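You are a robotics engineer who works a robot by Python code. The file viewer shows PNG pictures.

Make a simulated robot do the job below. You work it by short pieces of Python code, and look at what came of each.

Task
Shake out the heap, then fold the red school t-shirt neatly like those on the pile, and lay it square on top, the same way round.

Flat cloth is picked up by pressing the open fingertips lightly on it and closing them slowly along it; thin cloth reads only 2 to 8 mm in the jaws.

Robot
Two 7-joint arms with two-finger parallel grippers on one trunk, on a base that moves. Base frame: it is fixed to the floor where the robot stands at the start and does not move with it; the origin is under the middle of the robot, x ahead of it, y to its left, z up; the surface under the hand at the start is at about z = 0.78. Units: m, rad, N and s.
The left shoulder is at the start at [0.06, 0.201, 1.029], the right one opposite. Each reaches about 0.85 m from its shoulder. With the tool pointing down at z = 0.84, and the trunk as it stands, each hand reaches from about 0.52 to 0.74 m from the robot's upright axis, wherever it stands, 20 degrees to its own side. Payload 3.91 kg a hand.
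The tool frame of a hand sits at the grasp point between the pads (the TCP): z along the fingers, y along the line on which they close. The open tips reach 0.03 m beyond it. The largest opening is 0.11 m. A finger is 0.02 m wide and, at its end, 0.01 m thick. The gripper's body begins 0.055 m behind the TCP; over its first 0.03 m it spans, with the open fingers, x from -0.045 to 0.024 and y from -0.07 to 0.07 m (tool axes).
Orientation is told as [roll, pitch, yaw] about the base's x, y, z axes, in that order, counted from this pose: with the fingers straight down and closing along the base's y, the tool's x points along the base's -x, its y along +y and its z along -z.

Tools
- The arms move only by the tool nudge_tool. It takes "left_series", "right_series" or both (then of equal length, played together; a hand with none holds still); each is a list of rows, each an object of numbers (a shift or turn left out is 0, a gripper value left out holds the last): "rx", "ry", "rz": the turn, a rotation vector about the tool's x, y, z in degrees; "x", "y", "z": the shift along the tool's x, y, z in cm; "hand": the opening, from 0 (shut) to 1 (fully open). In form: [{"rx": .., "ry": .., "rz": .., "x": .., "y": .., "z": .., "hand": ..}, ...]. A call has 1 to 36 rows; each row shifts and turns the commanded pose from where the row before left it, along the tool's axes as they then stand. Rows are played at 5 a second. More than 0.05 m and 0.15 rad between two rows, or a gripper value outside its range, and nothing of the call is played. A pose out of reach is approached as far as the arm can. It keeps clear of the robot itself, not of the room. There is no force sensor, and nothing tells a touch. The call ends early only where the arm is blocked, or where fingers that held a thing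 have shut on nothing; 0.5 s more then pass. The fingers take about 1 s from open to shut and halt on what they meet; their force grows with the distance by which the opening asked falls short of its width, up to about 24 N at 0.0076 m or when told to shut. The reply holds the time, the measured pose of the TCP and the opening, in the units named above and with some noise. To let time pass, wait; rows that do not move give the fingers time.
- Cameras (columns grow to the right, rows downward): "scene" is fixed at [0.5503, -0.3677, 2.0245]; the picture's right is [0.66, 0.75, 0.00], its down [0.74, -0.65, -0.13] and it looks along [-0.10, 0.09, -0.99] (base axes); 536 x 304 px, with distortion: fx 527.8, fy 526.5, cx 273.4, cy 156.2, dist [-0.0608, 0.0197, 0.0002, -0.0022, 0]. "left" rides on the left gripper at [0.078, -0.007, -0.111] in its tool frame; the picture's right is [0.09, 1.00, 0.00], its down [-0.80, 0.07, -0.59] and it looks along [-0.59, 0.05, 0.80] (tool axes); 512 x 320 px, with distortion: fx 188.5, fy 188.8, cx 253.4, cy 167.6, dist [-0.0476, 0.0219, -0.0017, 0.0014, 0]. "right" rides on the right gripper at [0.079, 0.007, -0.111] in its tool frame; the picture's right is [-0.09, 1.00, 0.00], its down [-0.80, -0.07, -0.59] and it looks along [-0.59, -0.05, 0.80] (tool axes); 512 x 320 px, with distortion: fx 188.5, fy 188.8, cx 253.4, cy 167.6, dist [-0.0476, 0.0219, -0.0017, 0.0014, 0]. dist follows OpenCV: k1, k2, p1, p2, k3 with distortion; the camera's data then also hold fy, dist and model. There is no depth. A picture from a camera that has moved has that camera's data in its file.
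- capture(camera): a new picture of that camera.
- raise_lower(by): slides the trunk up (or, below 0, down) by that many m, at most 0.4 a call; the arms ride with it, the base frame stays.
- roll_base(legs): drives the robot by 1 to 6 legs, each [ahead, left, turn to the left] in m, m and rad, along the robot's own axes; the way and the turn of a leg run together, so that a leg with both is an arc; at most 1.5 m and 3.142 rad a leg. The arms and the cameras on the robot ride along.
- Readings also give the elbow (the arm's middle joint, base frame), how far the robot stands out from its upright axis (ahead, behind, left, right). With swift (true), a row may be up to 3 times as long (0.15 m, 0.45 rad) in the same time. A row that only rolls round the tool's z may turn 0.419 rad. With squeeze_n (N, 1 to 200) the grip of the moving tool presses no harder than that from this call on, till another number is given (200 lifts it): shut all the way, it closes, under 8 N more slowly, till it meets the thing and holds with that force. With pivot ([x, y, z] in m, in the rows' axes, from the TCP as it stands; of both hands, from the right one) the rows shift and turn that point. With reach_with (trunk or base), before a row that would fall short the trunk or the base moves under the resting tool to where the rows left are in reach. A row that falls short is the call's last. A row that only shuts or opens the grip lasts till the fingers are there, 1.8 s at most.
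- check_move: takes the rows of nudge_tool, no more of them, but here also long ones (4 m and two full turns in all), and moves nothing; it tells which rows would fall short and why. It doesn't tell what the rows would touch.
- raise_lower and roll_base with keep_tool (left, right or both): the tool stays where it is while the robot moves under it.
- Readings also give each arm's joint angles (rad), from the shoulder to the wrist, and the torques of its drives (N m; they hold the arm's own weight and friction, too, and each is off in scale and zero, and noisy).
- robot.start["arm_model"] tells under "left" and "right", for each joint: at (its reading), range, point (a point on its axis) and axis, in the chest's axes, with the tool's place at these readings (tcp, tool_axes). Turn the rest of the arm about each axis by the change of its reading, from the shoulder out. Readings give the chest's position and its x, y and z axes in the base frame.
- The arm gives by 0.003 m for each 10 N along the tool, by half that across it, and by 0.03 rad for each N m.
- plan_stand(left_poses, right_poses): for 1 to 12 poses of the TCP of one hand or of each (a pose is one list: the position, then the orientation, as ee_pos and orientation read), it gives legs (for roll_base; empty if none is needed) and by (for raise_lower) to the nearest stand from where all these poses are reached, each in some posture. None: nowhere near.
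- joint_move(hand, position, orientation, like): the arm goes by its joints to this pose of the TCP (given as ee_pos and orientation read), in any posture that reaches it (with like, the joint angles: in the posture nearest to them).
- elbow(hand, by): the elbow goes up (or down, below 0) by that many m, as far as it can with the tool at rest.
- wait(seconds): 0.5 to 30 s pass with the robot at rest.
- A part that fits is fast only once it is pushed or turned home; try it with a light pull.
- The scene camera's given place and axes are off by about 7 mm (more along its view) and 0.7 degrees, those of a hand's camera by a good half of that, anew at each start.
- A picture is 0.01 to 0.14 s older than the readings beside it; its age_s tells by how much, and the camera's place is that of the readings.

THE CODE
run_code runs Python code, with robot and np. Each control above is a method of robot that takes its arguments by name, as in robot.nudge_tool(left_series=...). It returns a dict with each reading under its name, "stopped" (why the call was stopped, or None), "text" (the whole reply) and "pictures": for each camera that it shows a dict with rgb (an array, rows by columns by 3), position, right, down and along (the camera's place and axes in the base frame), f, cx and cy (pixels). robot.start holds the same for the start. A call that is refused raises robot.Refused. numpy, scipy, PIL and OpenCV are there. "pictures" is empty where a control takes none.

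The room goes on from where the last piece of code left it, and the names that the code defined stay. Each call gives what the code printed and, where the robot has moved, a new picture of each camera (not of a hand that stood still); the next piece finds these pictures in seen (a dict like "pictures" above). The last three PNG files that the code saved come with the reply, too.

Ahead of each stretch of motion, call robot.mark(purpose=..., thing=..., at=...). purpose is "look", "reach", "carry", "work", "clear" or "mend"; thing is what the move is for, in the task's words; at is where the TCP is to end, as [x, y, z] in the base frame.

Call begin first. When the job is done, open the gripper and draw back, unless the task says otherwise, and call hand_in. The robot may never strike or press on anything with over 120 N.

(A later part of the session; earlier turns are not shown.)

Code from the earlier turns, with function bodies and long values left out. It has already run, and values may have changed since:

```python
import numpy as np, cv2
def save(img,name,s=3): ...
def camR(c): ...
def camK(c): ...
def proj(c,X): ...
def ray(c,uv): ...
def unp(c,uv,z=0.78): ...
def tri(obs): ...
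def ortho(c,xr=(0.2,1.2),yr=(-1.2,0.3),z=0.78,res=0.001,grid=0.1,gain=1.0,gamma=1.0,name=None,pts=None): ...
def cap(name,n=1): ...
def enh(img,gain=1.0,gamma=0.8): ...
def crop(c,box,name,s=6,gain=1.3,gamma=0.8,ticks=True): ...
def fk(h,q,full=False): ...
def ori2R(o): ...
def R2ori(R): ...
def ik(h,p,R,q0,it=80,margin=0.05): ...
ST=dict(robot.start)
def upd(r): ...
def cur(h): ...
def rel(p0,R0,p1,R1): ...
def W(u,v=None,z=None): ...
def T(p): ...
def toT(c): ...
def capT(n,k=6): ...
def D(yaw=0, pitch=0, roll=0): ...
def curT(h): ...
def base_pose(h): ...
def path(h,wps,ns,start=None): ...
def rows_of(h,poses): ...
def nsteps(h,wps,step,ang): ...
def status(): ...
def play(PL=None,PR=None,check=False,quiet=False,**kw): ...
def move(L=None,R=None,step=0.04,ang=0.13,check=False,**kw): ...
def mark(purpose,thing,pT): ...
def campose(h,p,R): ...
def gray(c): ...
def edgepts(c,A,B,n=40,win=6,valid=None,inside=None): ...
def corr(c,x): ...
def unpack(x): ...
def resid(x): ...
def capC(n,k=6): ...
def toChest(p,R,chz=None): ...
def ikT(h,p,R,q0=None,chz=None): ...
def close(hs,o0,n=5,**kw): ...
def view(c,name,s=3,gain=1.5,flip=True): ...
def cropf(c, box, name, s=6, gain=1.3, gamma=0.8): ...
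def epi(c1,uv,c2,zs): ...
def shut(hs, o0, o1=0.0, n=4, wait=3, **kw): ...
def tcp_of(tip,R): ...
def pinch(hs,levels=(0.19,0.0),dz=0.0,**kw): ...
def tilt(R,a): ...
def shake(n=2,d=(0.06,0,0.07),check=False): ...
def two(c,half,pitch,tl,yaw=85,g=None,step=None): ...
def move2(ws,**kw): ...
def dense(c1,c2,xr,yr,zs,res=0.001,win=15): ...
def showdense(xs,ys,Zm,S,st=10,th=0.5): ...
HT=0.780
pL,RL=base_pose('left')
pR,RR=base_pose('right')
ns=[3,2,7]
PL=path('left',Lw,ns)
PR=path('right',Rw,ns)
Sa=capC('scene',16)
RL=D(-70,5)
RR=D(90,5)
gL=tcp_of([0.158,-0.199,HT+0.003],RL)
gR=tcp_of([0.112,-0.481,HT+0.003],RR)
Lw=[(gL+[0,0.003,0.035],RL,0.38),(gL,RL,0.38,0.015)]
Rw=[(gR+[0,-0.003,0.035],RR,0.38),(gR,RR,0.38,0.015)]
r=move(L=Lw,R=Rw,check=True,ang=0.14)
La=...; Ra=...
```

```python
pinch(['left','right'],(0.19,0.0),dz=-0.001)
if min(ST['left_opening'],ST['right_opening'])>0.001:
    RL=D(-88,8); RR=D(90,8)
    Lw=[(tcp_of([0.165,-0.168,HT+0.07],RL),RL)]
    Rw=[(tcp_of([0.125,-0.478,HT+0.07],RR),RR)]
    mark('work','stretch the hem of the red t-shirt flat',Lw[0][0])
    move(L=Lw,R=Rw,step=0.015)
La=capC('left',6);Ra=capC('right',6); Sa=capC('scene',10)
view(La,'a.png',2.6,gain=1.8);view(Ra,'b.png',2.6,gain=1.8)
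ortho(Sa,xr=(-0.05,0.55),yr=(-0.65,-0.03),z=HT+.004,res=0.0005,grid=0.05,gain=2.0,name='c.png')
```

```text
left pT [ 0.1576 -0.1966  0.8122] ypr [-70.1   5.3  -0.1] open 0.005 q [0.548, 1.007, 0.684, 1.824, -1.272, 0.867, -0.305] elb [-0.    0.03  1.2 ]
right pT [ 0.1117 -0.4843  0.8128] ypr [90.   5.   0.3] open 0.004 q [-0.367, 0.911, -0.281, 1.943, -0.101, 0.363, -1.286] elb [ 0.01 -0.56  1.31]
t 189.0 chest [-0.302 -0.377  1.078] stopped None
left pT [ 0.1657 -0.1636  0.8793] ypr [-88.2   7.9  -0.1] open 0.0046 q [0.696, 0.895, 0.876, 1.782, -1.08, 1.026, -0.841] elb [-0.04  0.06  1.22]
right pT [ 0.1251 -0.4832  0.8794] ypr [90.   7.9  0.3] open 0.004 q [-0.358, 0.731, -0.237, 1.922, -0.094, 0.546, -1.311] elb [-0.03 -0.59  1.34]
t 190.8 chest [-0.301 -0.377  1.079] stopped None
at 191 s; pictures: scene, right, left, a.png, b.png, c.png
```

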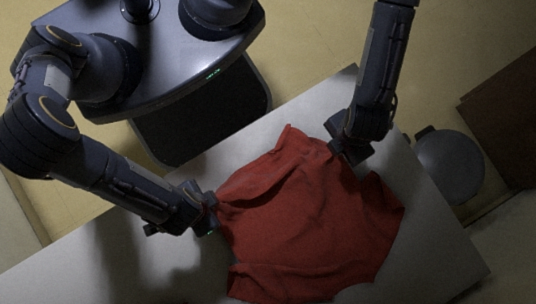

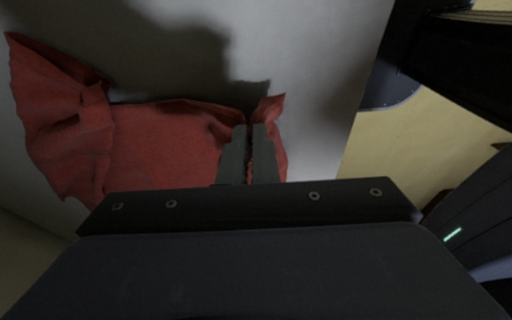

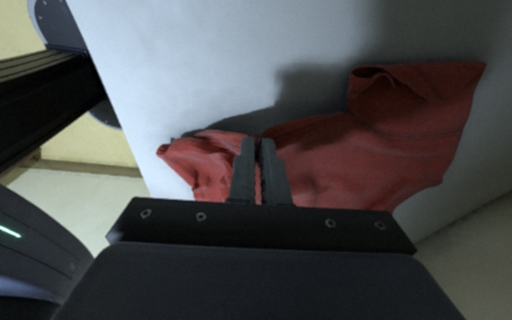

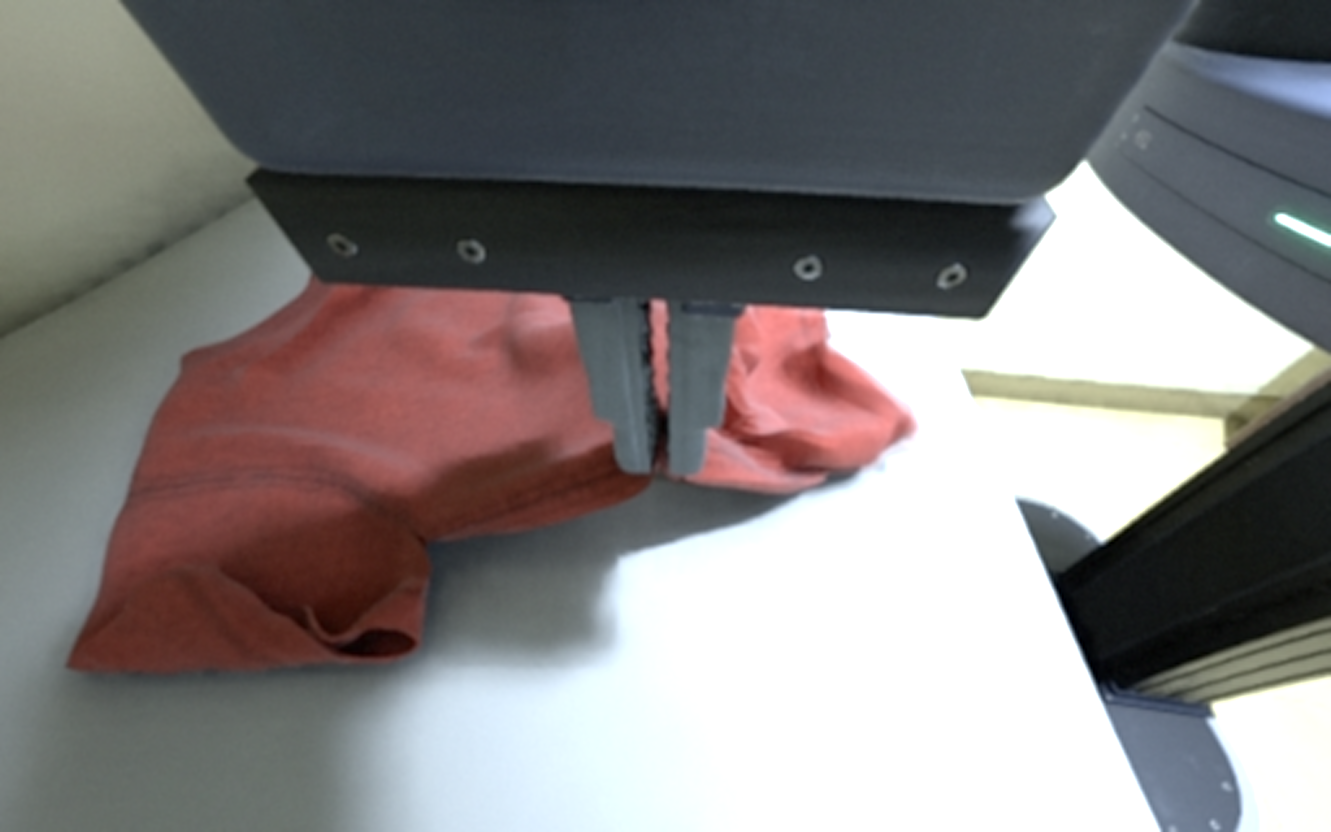

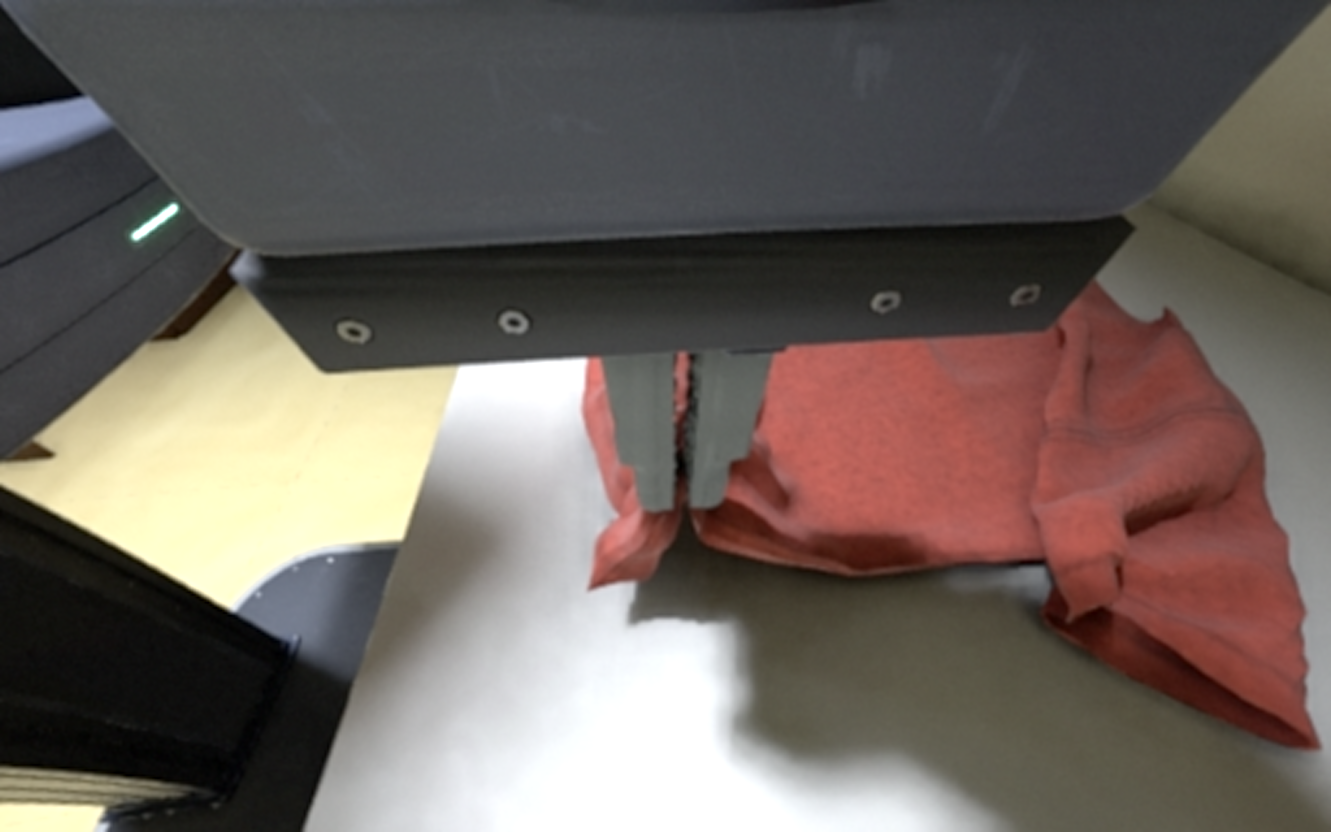

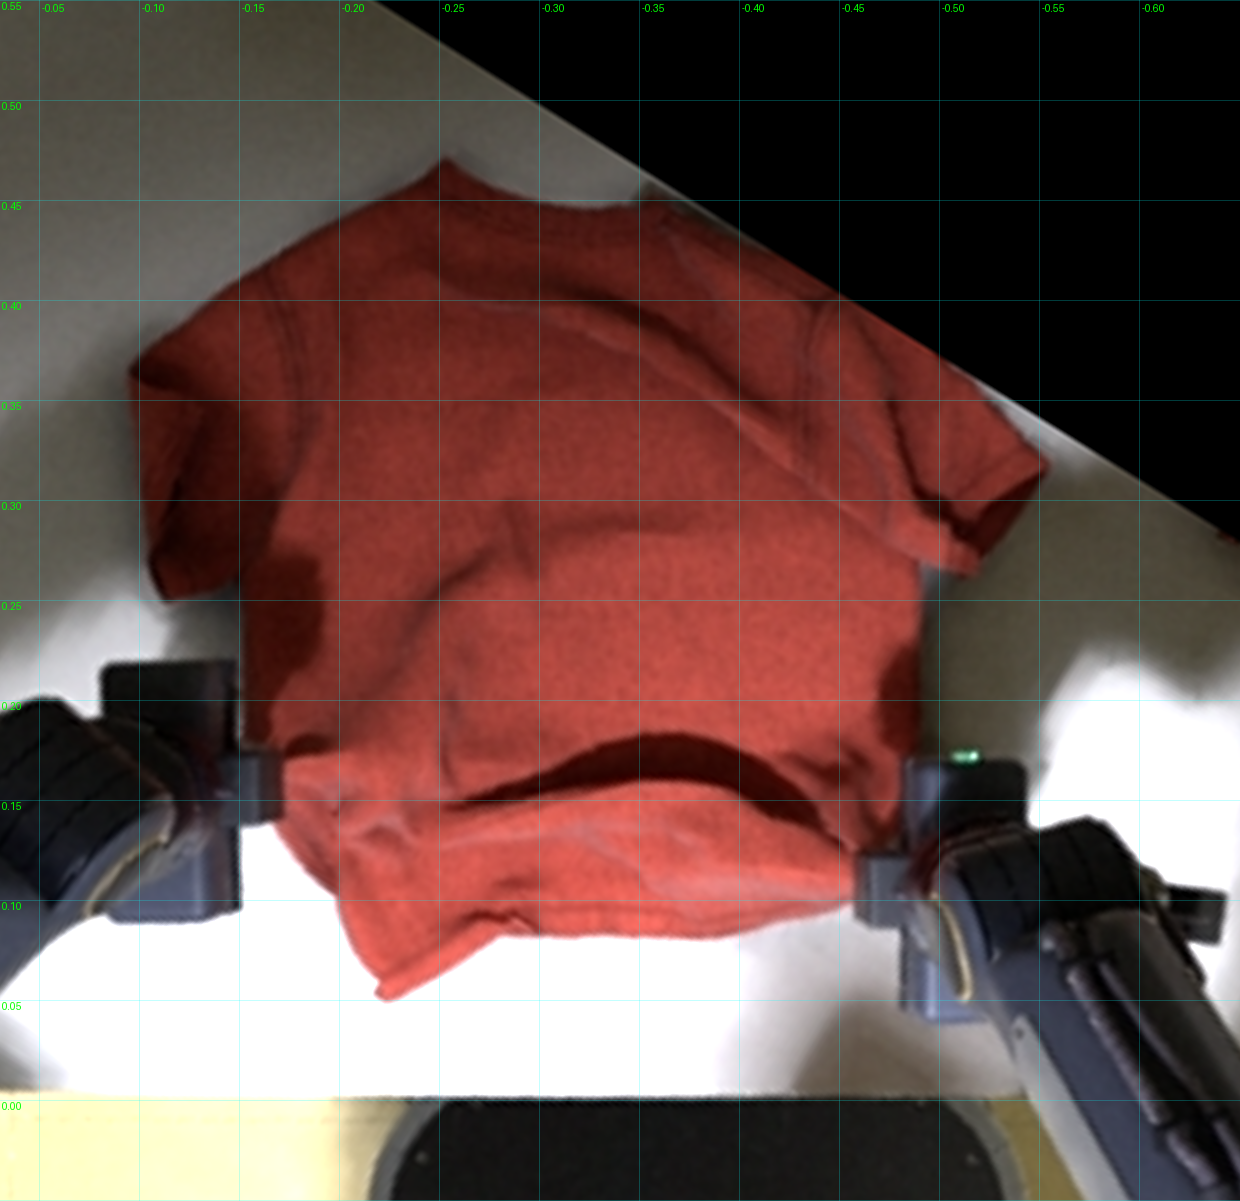

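```python
Lw=[(tcp_of([0.182,-0.166,HT+0.012],RL),RL)]
Rw=[(tcp_of([0.15,-0.478,HT+0.012],RR),RR)]
move(L=Lw,R=Rw,step=0.02,quiet=True)
pL,RL=base_pose('left'); pR,RR=base_pose('right')
Lw=[(pL+[0,0.002,0.002],RL,0.25),(pL+[-0.01,0.015,0.045],RL,0.35),([0.09,-0.145,0.915],D(-85,8),0.5)]
Rw=[(pR+[0,-0.002,0.002],RR,0.25),(pR+[-0.01,-0.015,0.045],RR,0.35),([0.10,-0.51,0.915],D(85,8),0.5)]
ns=[3,2,3]
PL=path('left',Lw,ns);PR=path('right',Rw,ns)
mark('reach','hem corners of the red t-shirt',Lw[-1][0])
play(PL,PR)
La=capC('left',12);Ra=capC('right',12); Sa=capC('scene',12)
cropf(La,(170,40,360,205),'a.png',6,gain=1.7);cropf(Ra,(150,30,340,190),'b.png',6,gain=1.8)
ortho(Sa,xr=(-0.05,0.55),yr=(-0.65,-0.03),z=HT+.004,res=0.0005,grid=0.05,gain=2.0,name='c.png')
```

```text
left pT [ 0.0902 -0.145   0.9145] ypr [-85.1   8.1   0.2] open 0.0548 q [0.887, 0.665, 0.979, 2.054, -0.993, 0.944, -0.798] elb [-0.11  0.07  1.27]
right pT [ 0.0996 -0.5105  0.9143] ypr [85.   7.9 -0. ] open 0.0548 q [-0.391, 0.572, -0.302, 2.03, -0.091, 0.578, -1.274] elb [-0.07 -0.61  1.37]
t 194.8 chest [-0.302 -0.377  1.079] stopped None
at 195 s; pictures: scene, right, left, a.png, b.png, c.png
```

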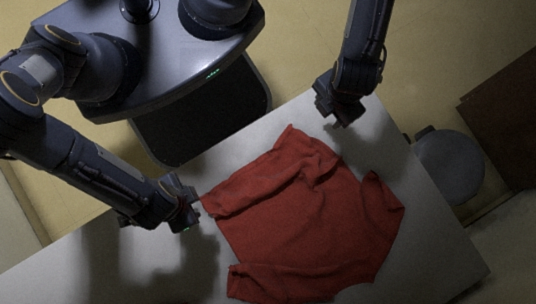

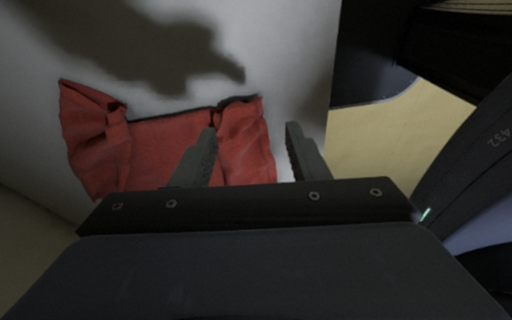

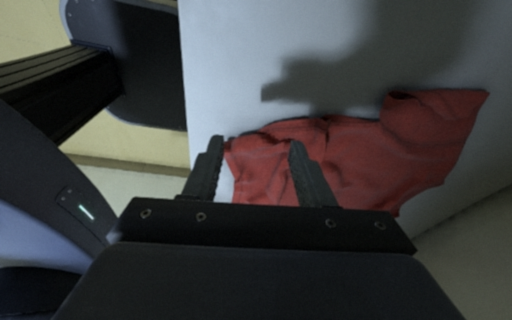

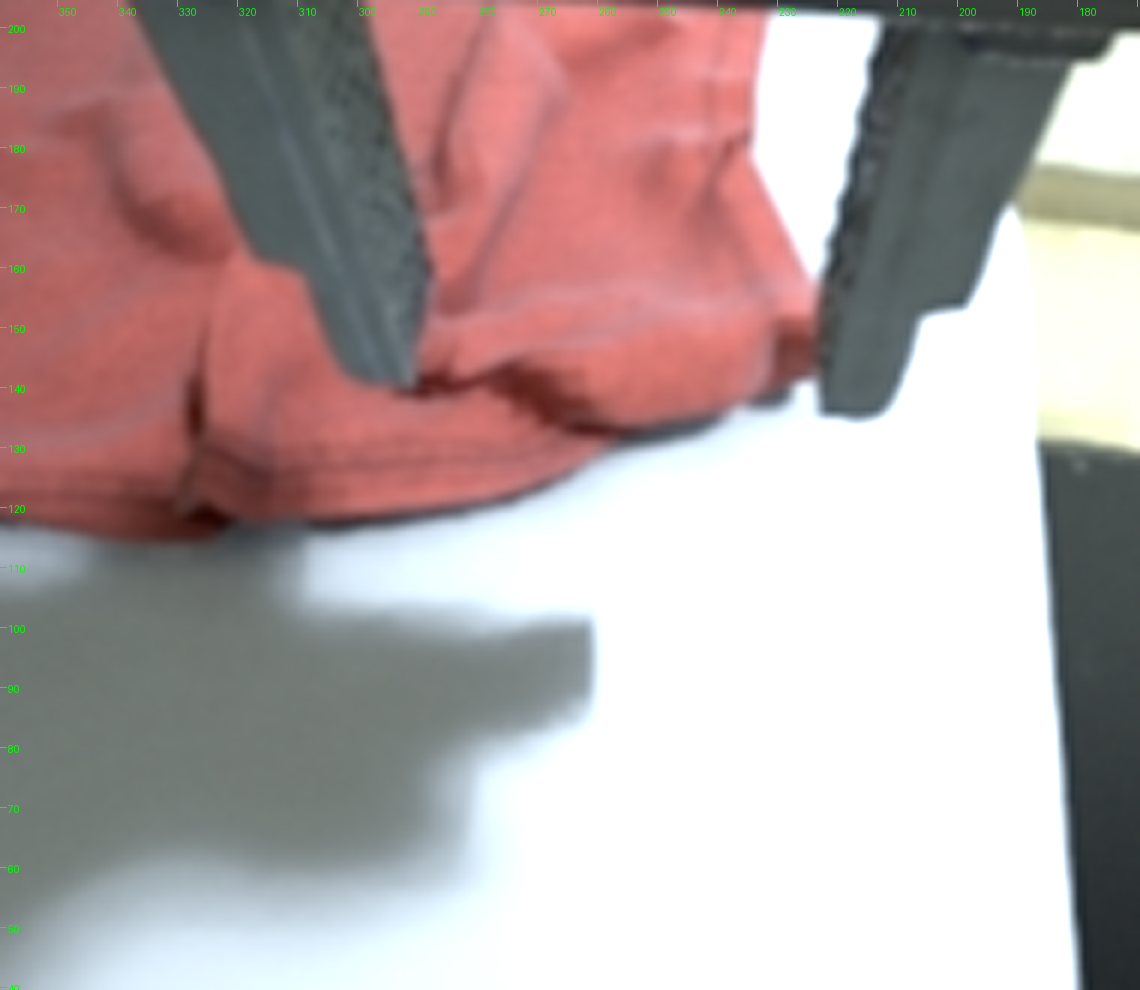

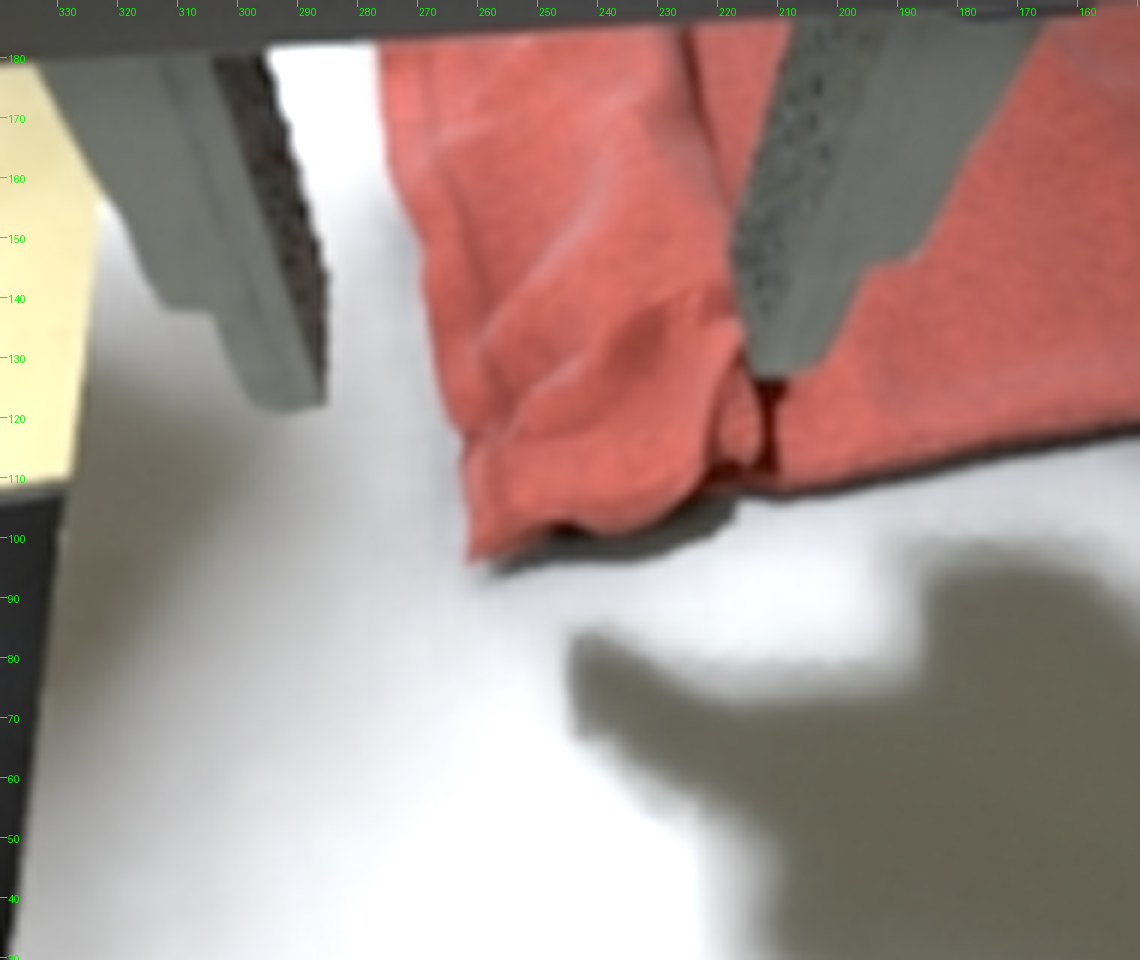

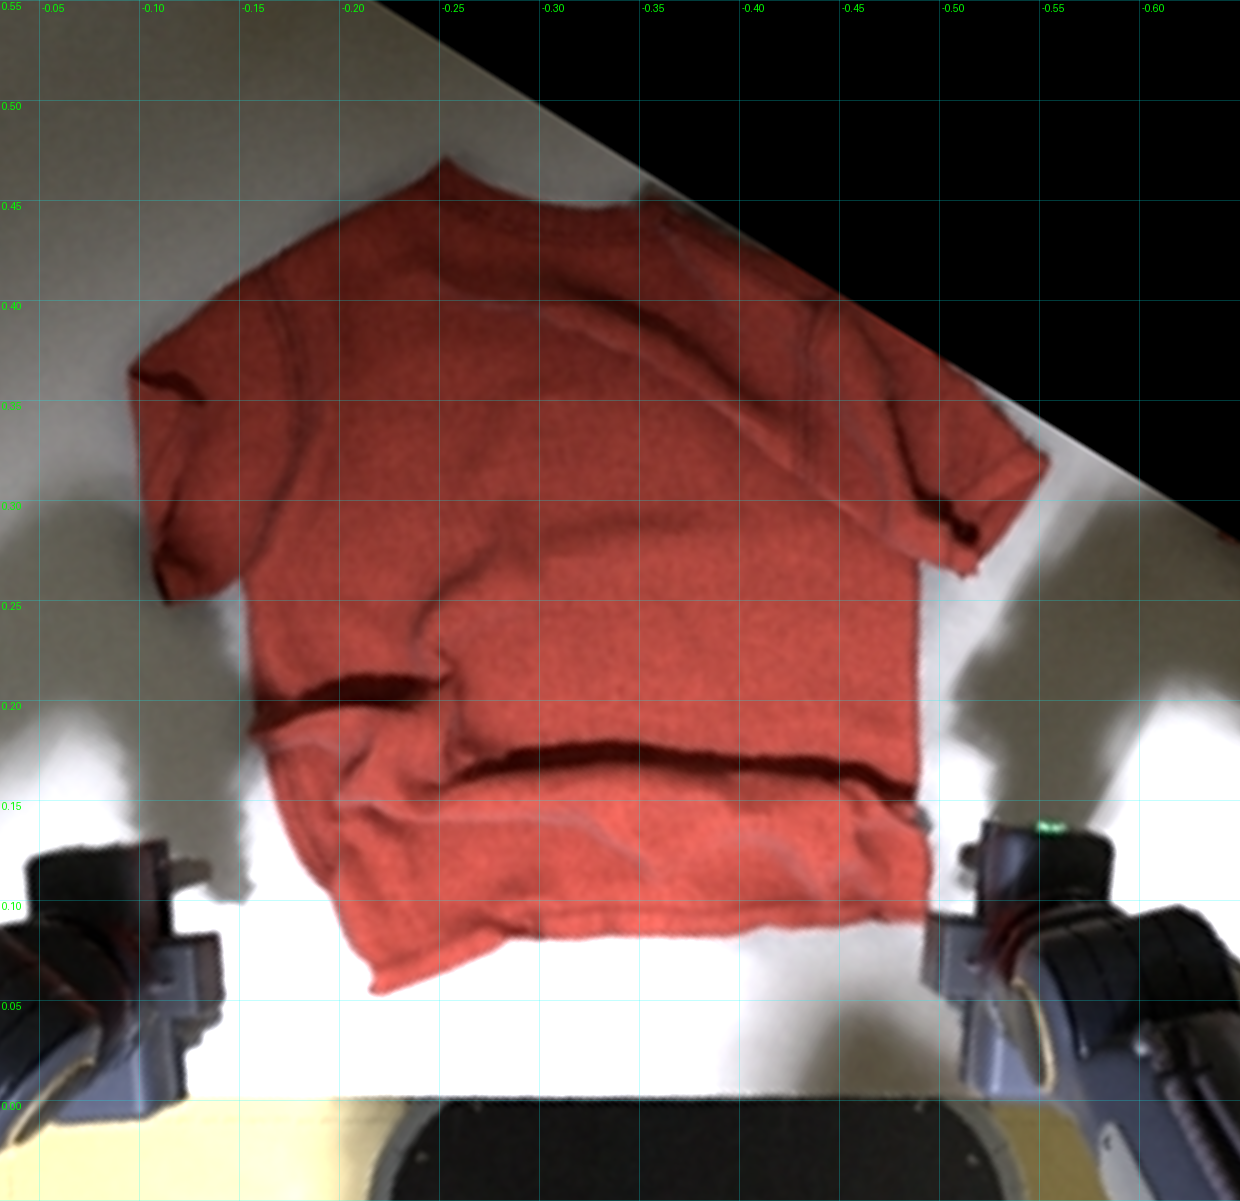

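```python
import inspect
status()
```

```text
left pT [ 0.0902 -0.145   0.9145] ypr [-85.1   8.1   0.2] open 0.0548 q [0.887, 0.665, 0.979, 2.054, -0.993, 0.944, -0.798] elb [-0.11  0.07  1.27]
right pT [ 0.0996 -0.5105  0.9143] ypr [85.   7.9 -0. ] open 0.0548 q [-0.391, 0.572, -0.302, 2.03, -0.091, 0.578, -1.274] elb [-0.07 -0.61  1.37]
t 194.8 chest [-0.302 -0.377  1.079] stopped None
at 195 s; pictures: none, as the robot has not moved
```

```python
S=capC('scene'); L=capC('left'); R=capC('right')
ortho(S,xr=(-0.05,0.6),yr=(-0.7,0.0),z=HT+0.004,res=0.0007,grid=0.05,gain=1.3,name='o.png')
view(L,'l.png',s=2); view(R,'r.png',s=2)
```

```text
at 195 s; pictures: o.png, l.png, r.png
```

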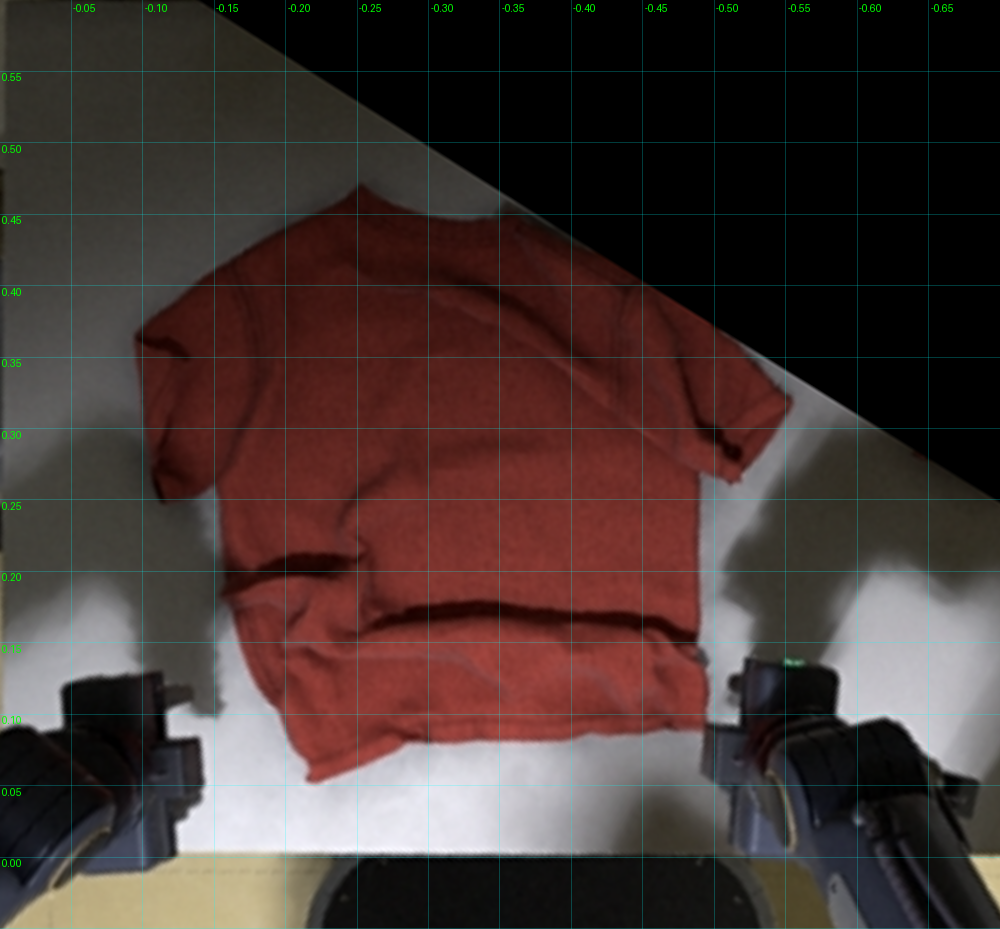

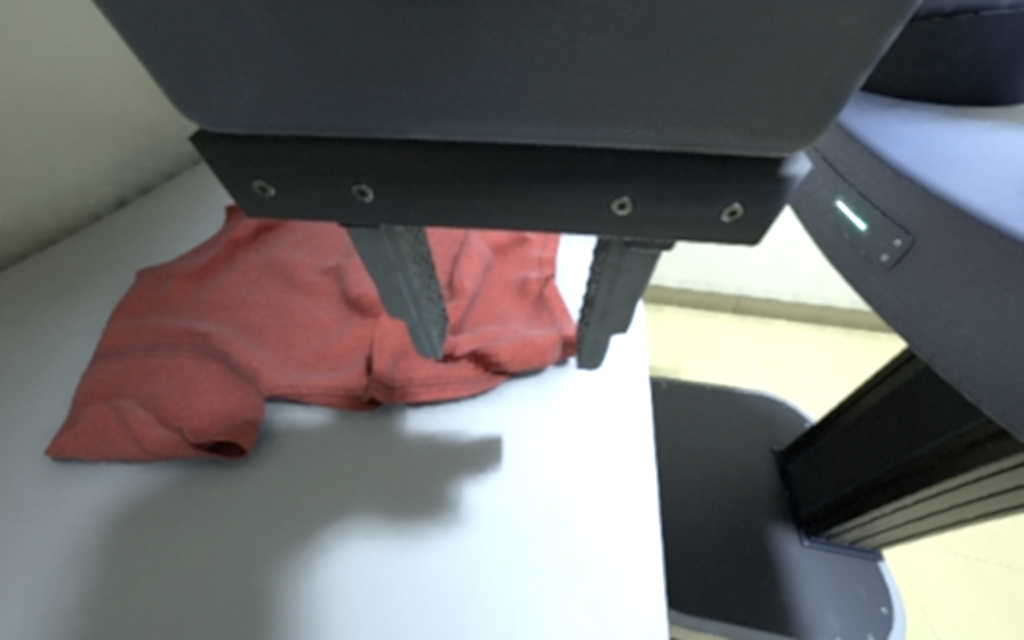

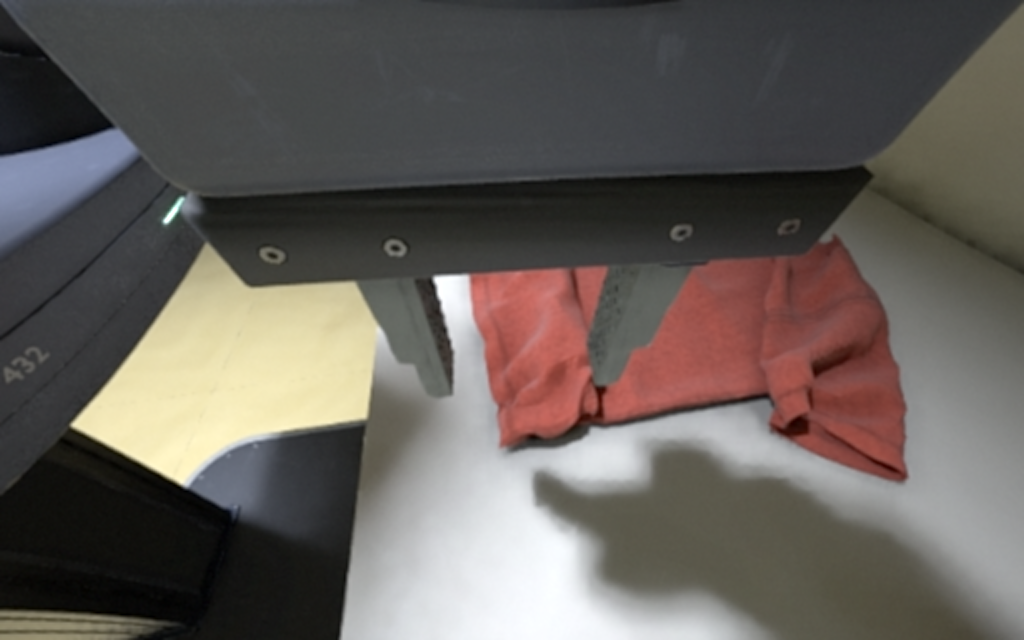

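```python
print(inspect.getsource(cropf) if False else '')
ortho(S,xr=(0.02,0.28),yr=(-0.36,-0.10),z=HT+0.006,res=0.0003,grid=0.02,gain=1.5,name='o.png')
ortho(L,xr=(0.02,0.28),yr=(-0.36,-0.10),z=HT+0.006,res=0.0003,grid=0.02,gain=1.2,name='l.png')
ortho(R,xr=(0.02,0.28),yr=(-0.56,-0.30),z=HT+0.006,res=0.0003,grid=0.02,gain=1.2,name='r.png')
```

```text
at 195 s; pictures: o.png, l.png, r.png
```

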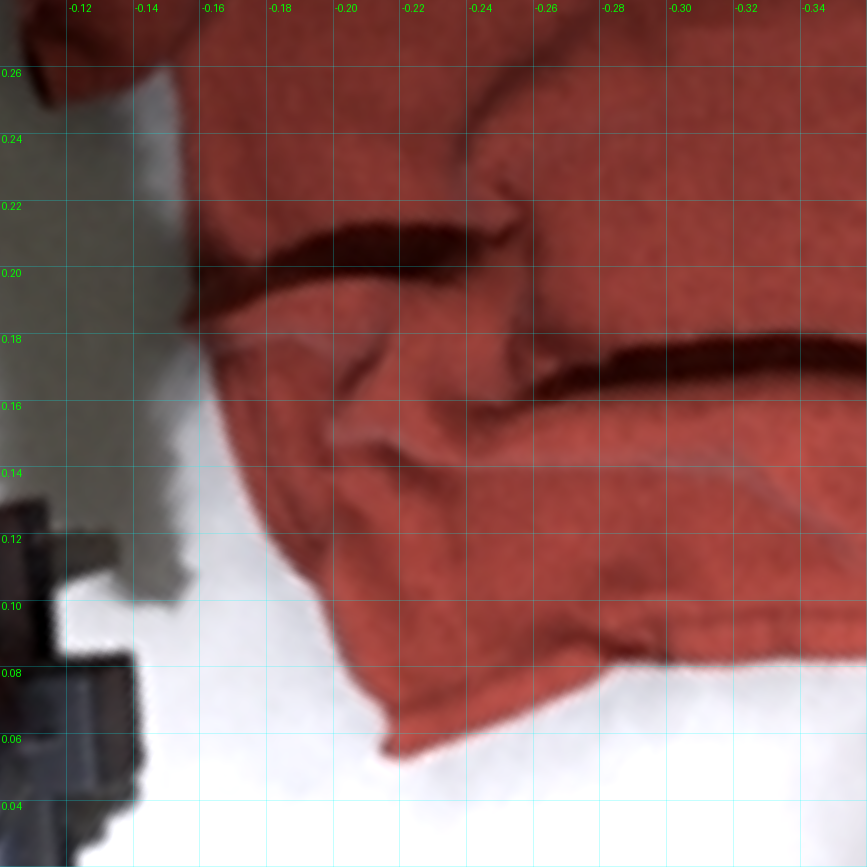

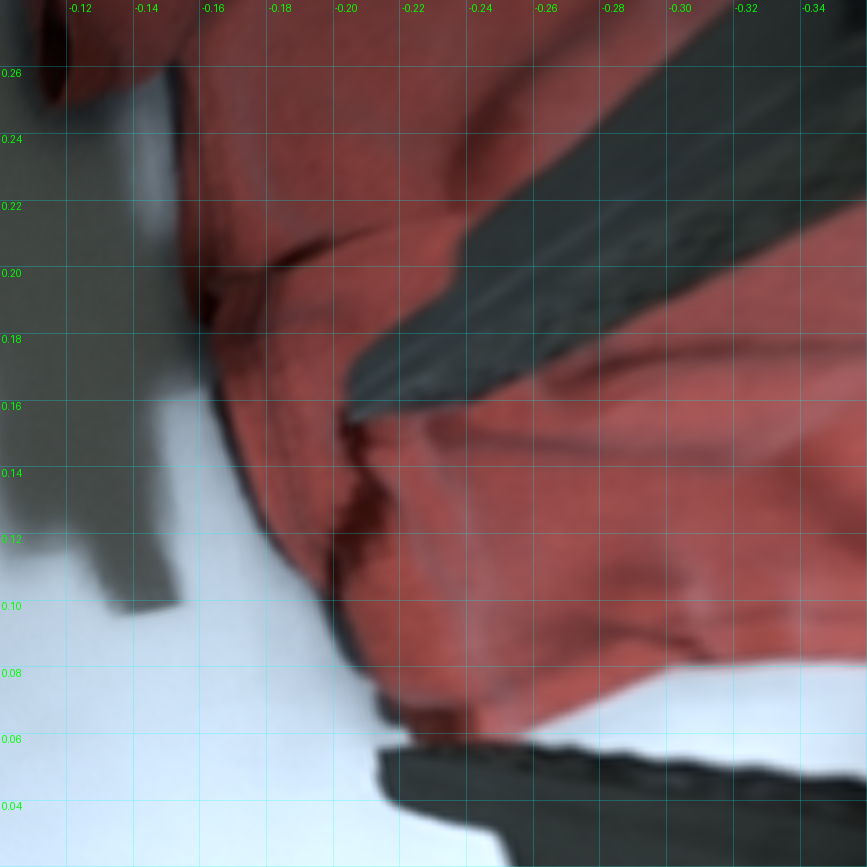

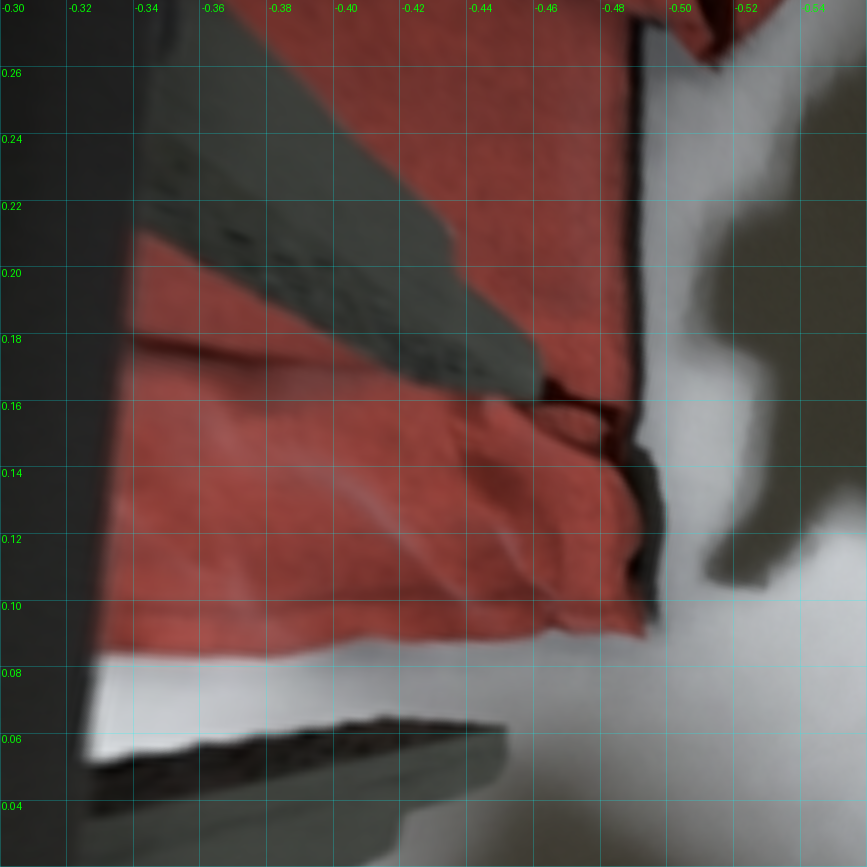

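```python
RL=D(-73,6); RR=D(88,6)
tL=np.array([0.120,-0.190,HT+0.003]); tR=np.array([0.113,-0.481,HT+0.003])
pL=tcp_of(tL,RL); pR=tcp_of(tR,RR)
print(pL,pR)
wl=[(pL+[0,0.004,0.035],RL,0.38),(pL,RL,0.38,0.02)]
wr=[(pR+[0,-0.004,0.035],RR,0.38),(pR,RR,0.38,0.02)]
r=move(L=wl,R=wr,check=True); print(r['text'][:300])
if 'every row' in r['text']:
    mark('reach','hem corners of the red t-shirt',pL)
    r=move(L=wl,R=wr)
    L=capC('left'); R=capC('right'); S=capC('scene')
    view(L,'l.png',s=2); view(R,'r.png',s=2)
```

```text
[ 0.1191 -0.187   0.8128] [ 0.1129 -0.4841  0.8128]
5 rows: every row is in reach
every row is in reach
left pT [ 0.1198 -0.1876  0.8128] ypr [-73.2   6.1   0.2] open 0.0416 q [0.618, 0.953, 0.689, 1.967, -1.337, 0.812, -0.29] elb [-0.02  0.04  1.21]
right pT [ 0.1134 -0.4849  0.8147] ypr [88.   6.  -0.1] open 0.0419 q [-0.344, 0.899, -0.264, 1.948, -0.105, 0.349, -1.264] elb [ 0.01 -0.57  1.31]
t 196.2 chest [-0.302 -0.377  1.078] stopped None
at 196 s; pictures: scene, right, left, l.png, r.png
```

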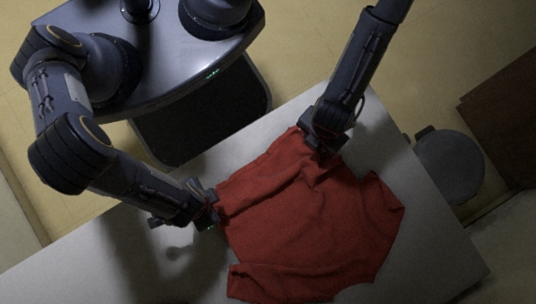

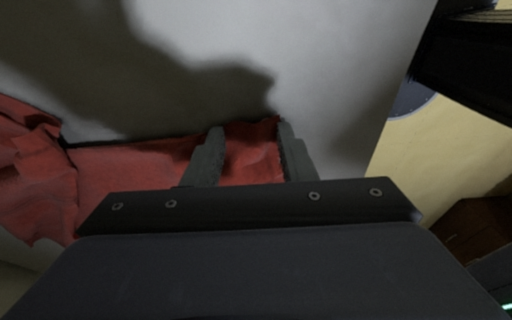

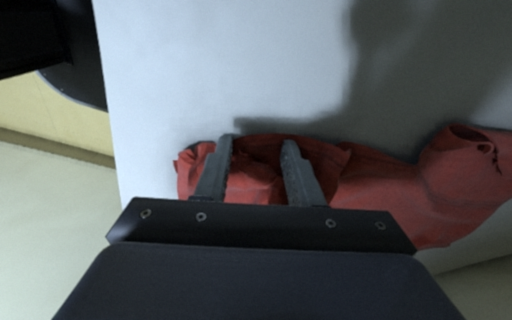

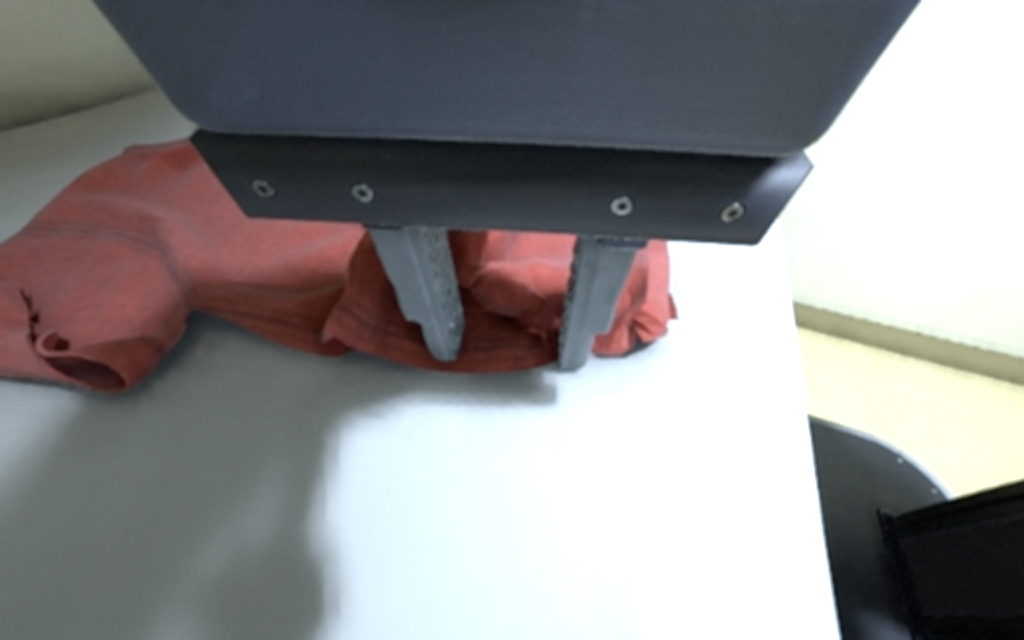

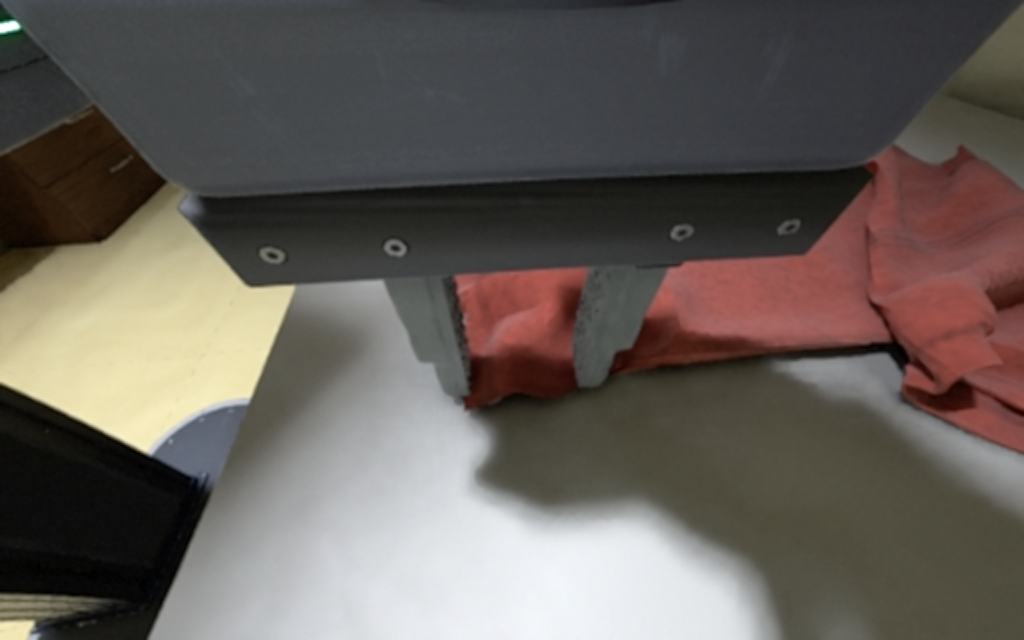

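```python
mark('work','hem of the red t-shirt (pull it straight)',np.array([0.09,-0.16,0.85]))
move(L=[(pL+[0,0,-0.001],RL,0.19)],R=[(pR+[-0.005,0,0],RR,0.19)],quiet=True)
move(L=[(pL+[0,0,-0.001],RL,0.19)],R=[(pR+[-0.006,0,0],RR,0.19)],quiet=True)
pinch(['left','right'],(0.0,),dz=0.0)
status()
```

```text
left pT [ 0.1198 -0.1872  0.8127] ypr [-72.9   6.2   0.3] open 0.004 q [0.618, 0.949, 0.688, 1.97, -1.337, 0.805, -0.283] elb [-0.02  0.04  1.21]
right pT [ 0.1079 -0.4844  0.8145] ypr [88.2  6.  -0.1] open 0.0053 q [-0.351, 0.894, -0.267, 1.967, -0.11, 0.339, -1.257] elb [ 0.   -0.57  1.31]
t 199.1 chest [-0.302 -0.377  1.078] stopped None
left pT [ 0.1198 -0.1872  0.8127] ypr [-72.9   6.2   0.3] open 0.004 q [0.618, 0.949, 0.688, 1.97, -1.337, 0.805, -0.283] elb [-0.02  0.04  1.21]
right pT [ 0.1079 -0.4844  0.8145] ypr [88.2  6.  -0.1] open 0.0053 q [-0.351, 0.894, -0.267, 1.967, -0.11, 0.339, -1.257] elb [ 0.   -0.57  1.31]
t 199.1 chest [-0.302 -0.377  1.078] stopped None
at 199 s; pictures: scene, right, left
```

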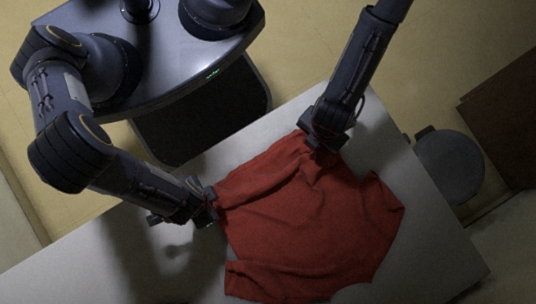

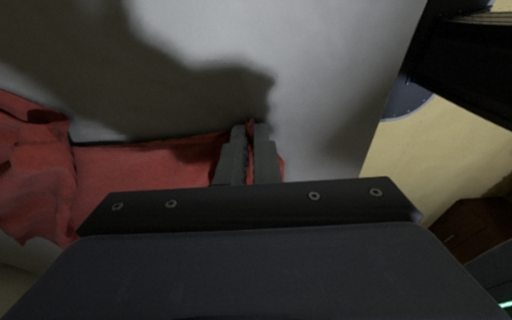

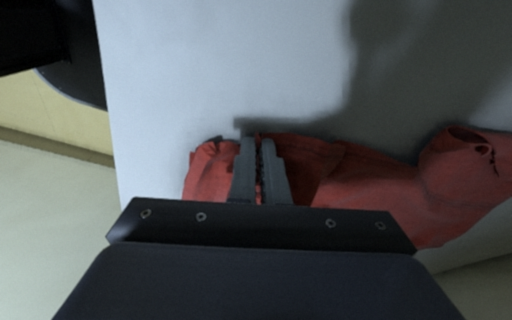

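```python
RL2=D(-92,10); RR2=D(90,8)
wl=[(np.array([0.112,-0.170,0.84]),D(-80,8)),(np.array([0.105,-0.150,0.86]),RL2)]
wr=[(np.array([0.092,-0.484,0.83]),RR2),(np.array([0.072,-0.484,0.84]),RR2)]
r=move(L=wl,R=wr,step=0.015,check=True); print(r['text'][:200])
if 'every row' in r['text']:
    move(L=wl,R=wr,step=0.015)
    L=capC('left'); R=capC('right'); S=capC('scene')
    ortho(S,xr=(-0.05,0.6),yr=(-0.7,0.0),z=HT+0.004,res=0.0007,grid=0.05,gain=1.3,name='o.png')
    view(L,'l.png',s=2); view(R,'r.png',s=2)
```

```text
5 rows: every row is in reach
every row is in reach
left pT [ 0.1056 -0.15    0.8601] ypr [-91.9  10.4   0.2] open 0.004 q [0.841, 0.833, 0.873, 1.991, -1.11, 0.888, -0.89] elb [-0.08  0.08  1.23]
right pT [ 0.0719 -0.484   0.8399] ypr [89.7  7.8 -0.1] open 0.0053 q [-0.368, 0.777, -0.25, 2.108, -0.122, 0.309, -1.264] elb [-0.02 -0.58  1.33]
t 200.6 chest [-0.302 -0.376  1.078] stopped None
at 201 s; pictures: scene, right, left, o.png, l.png, r.png
```

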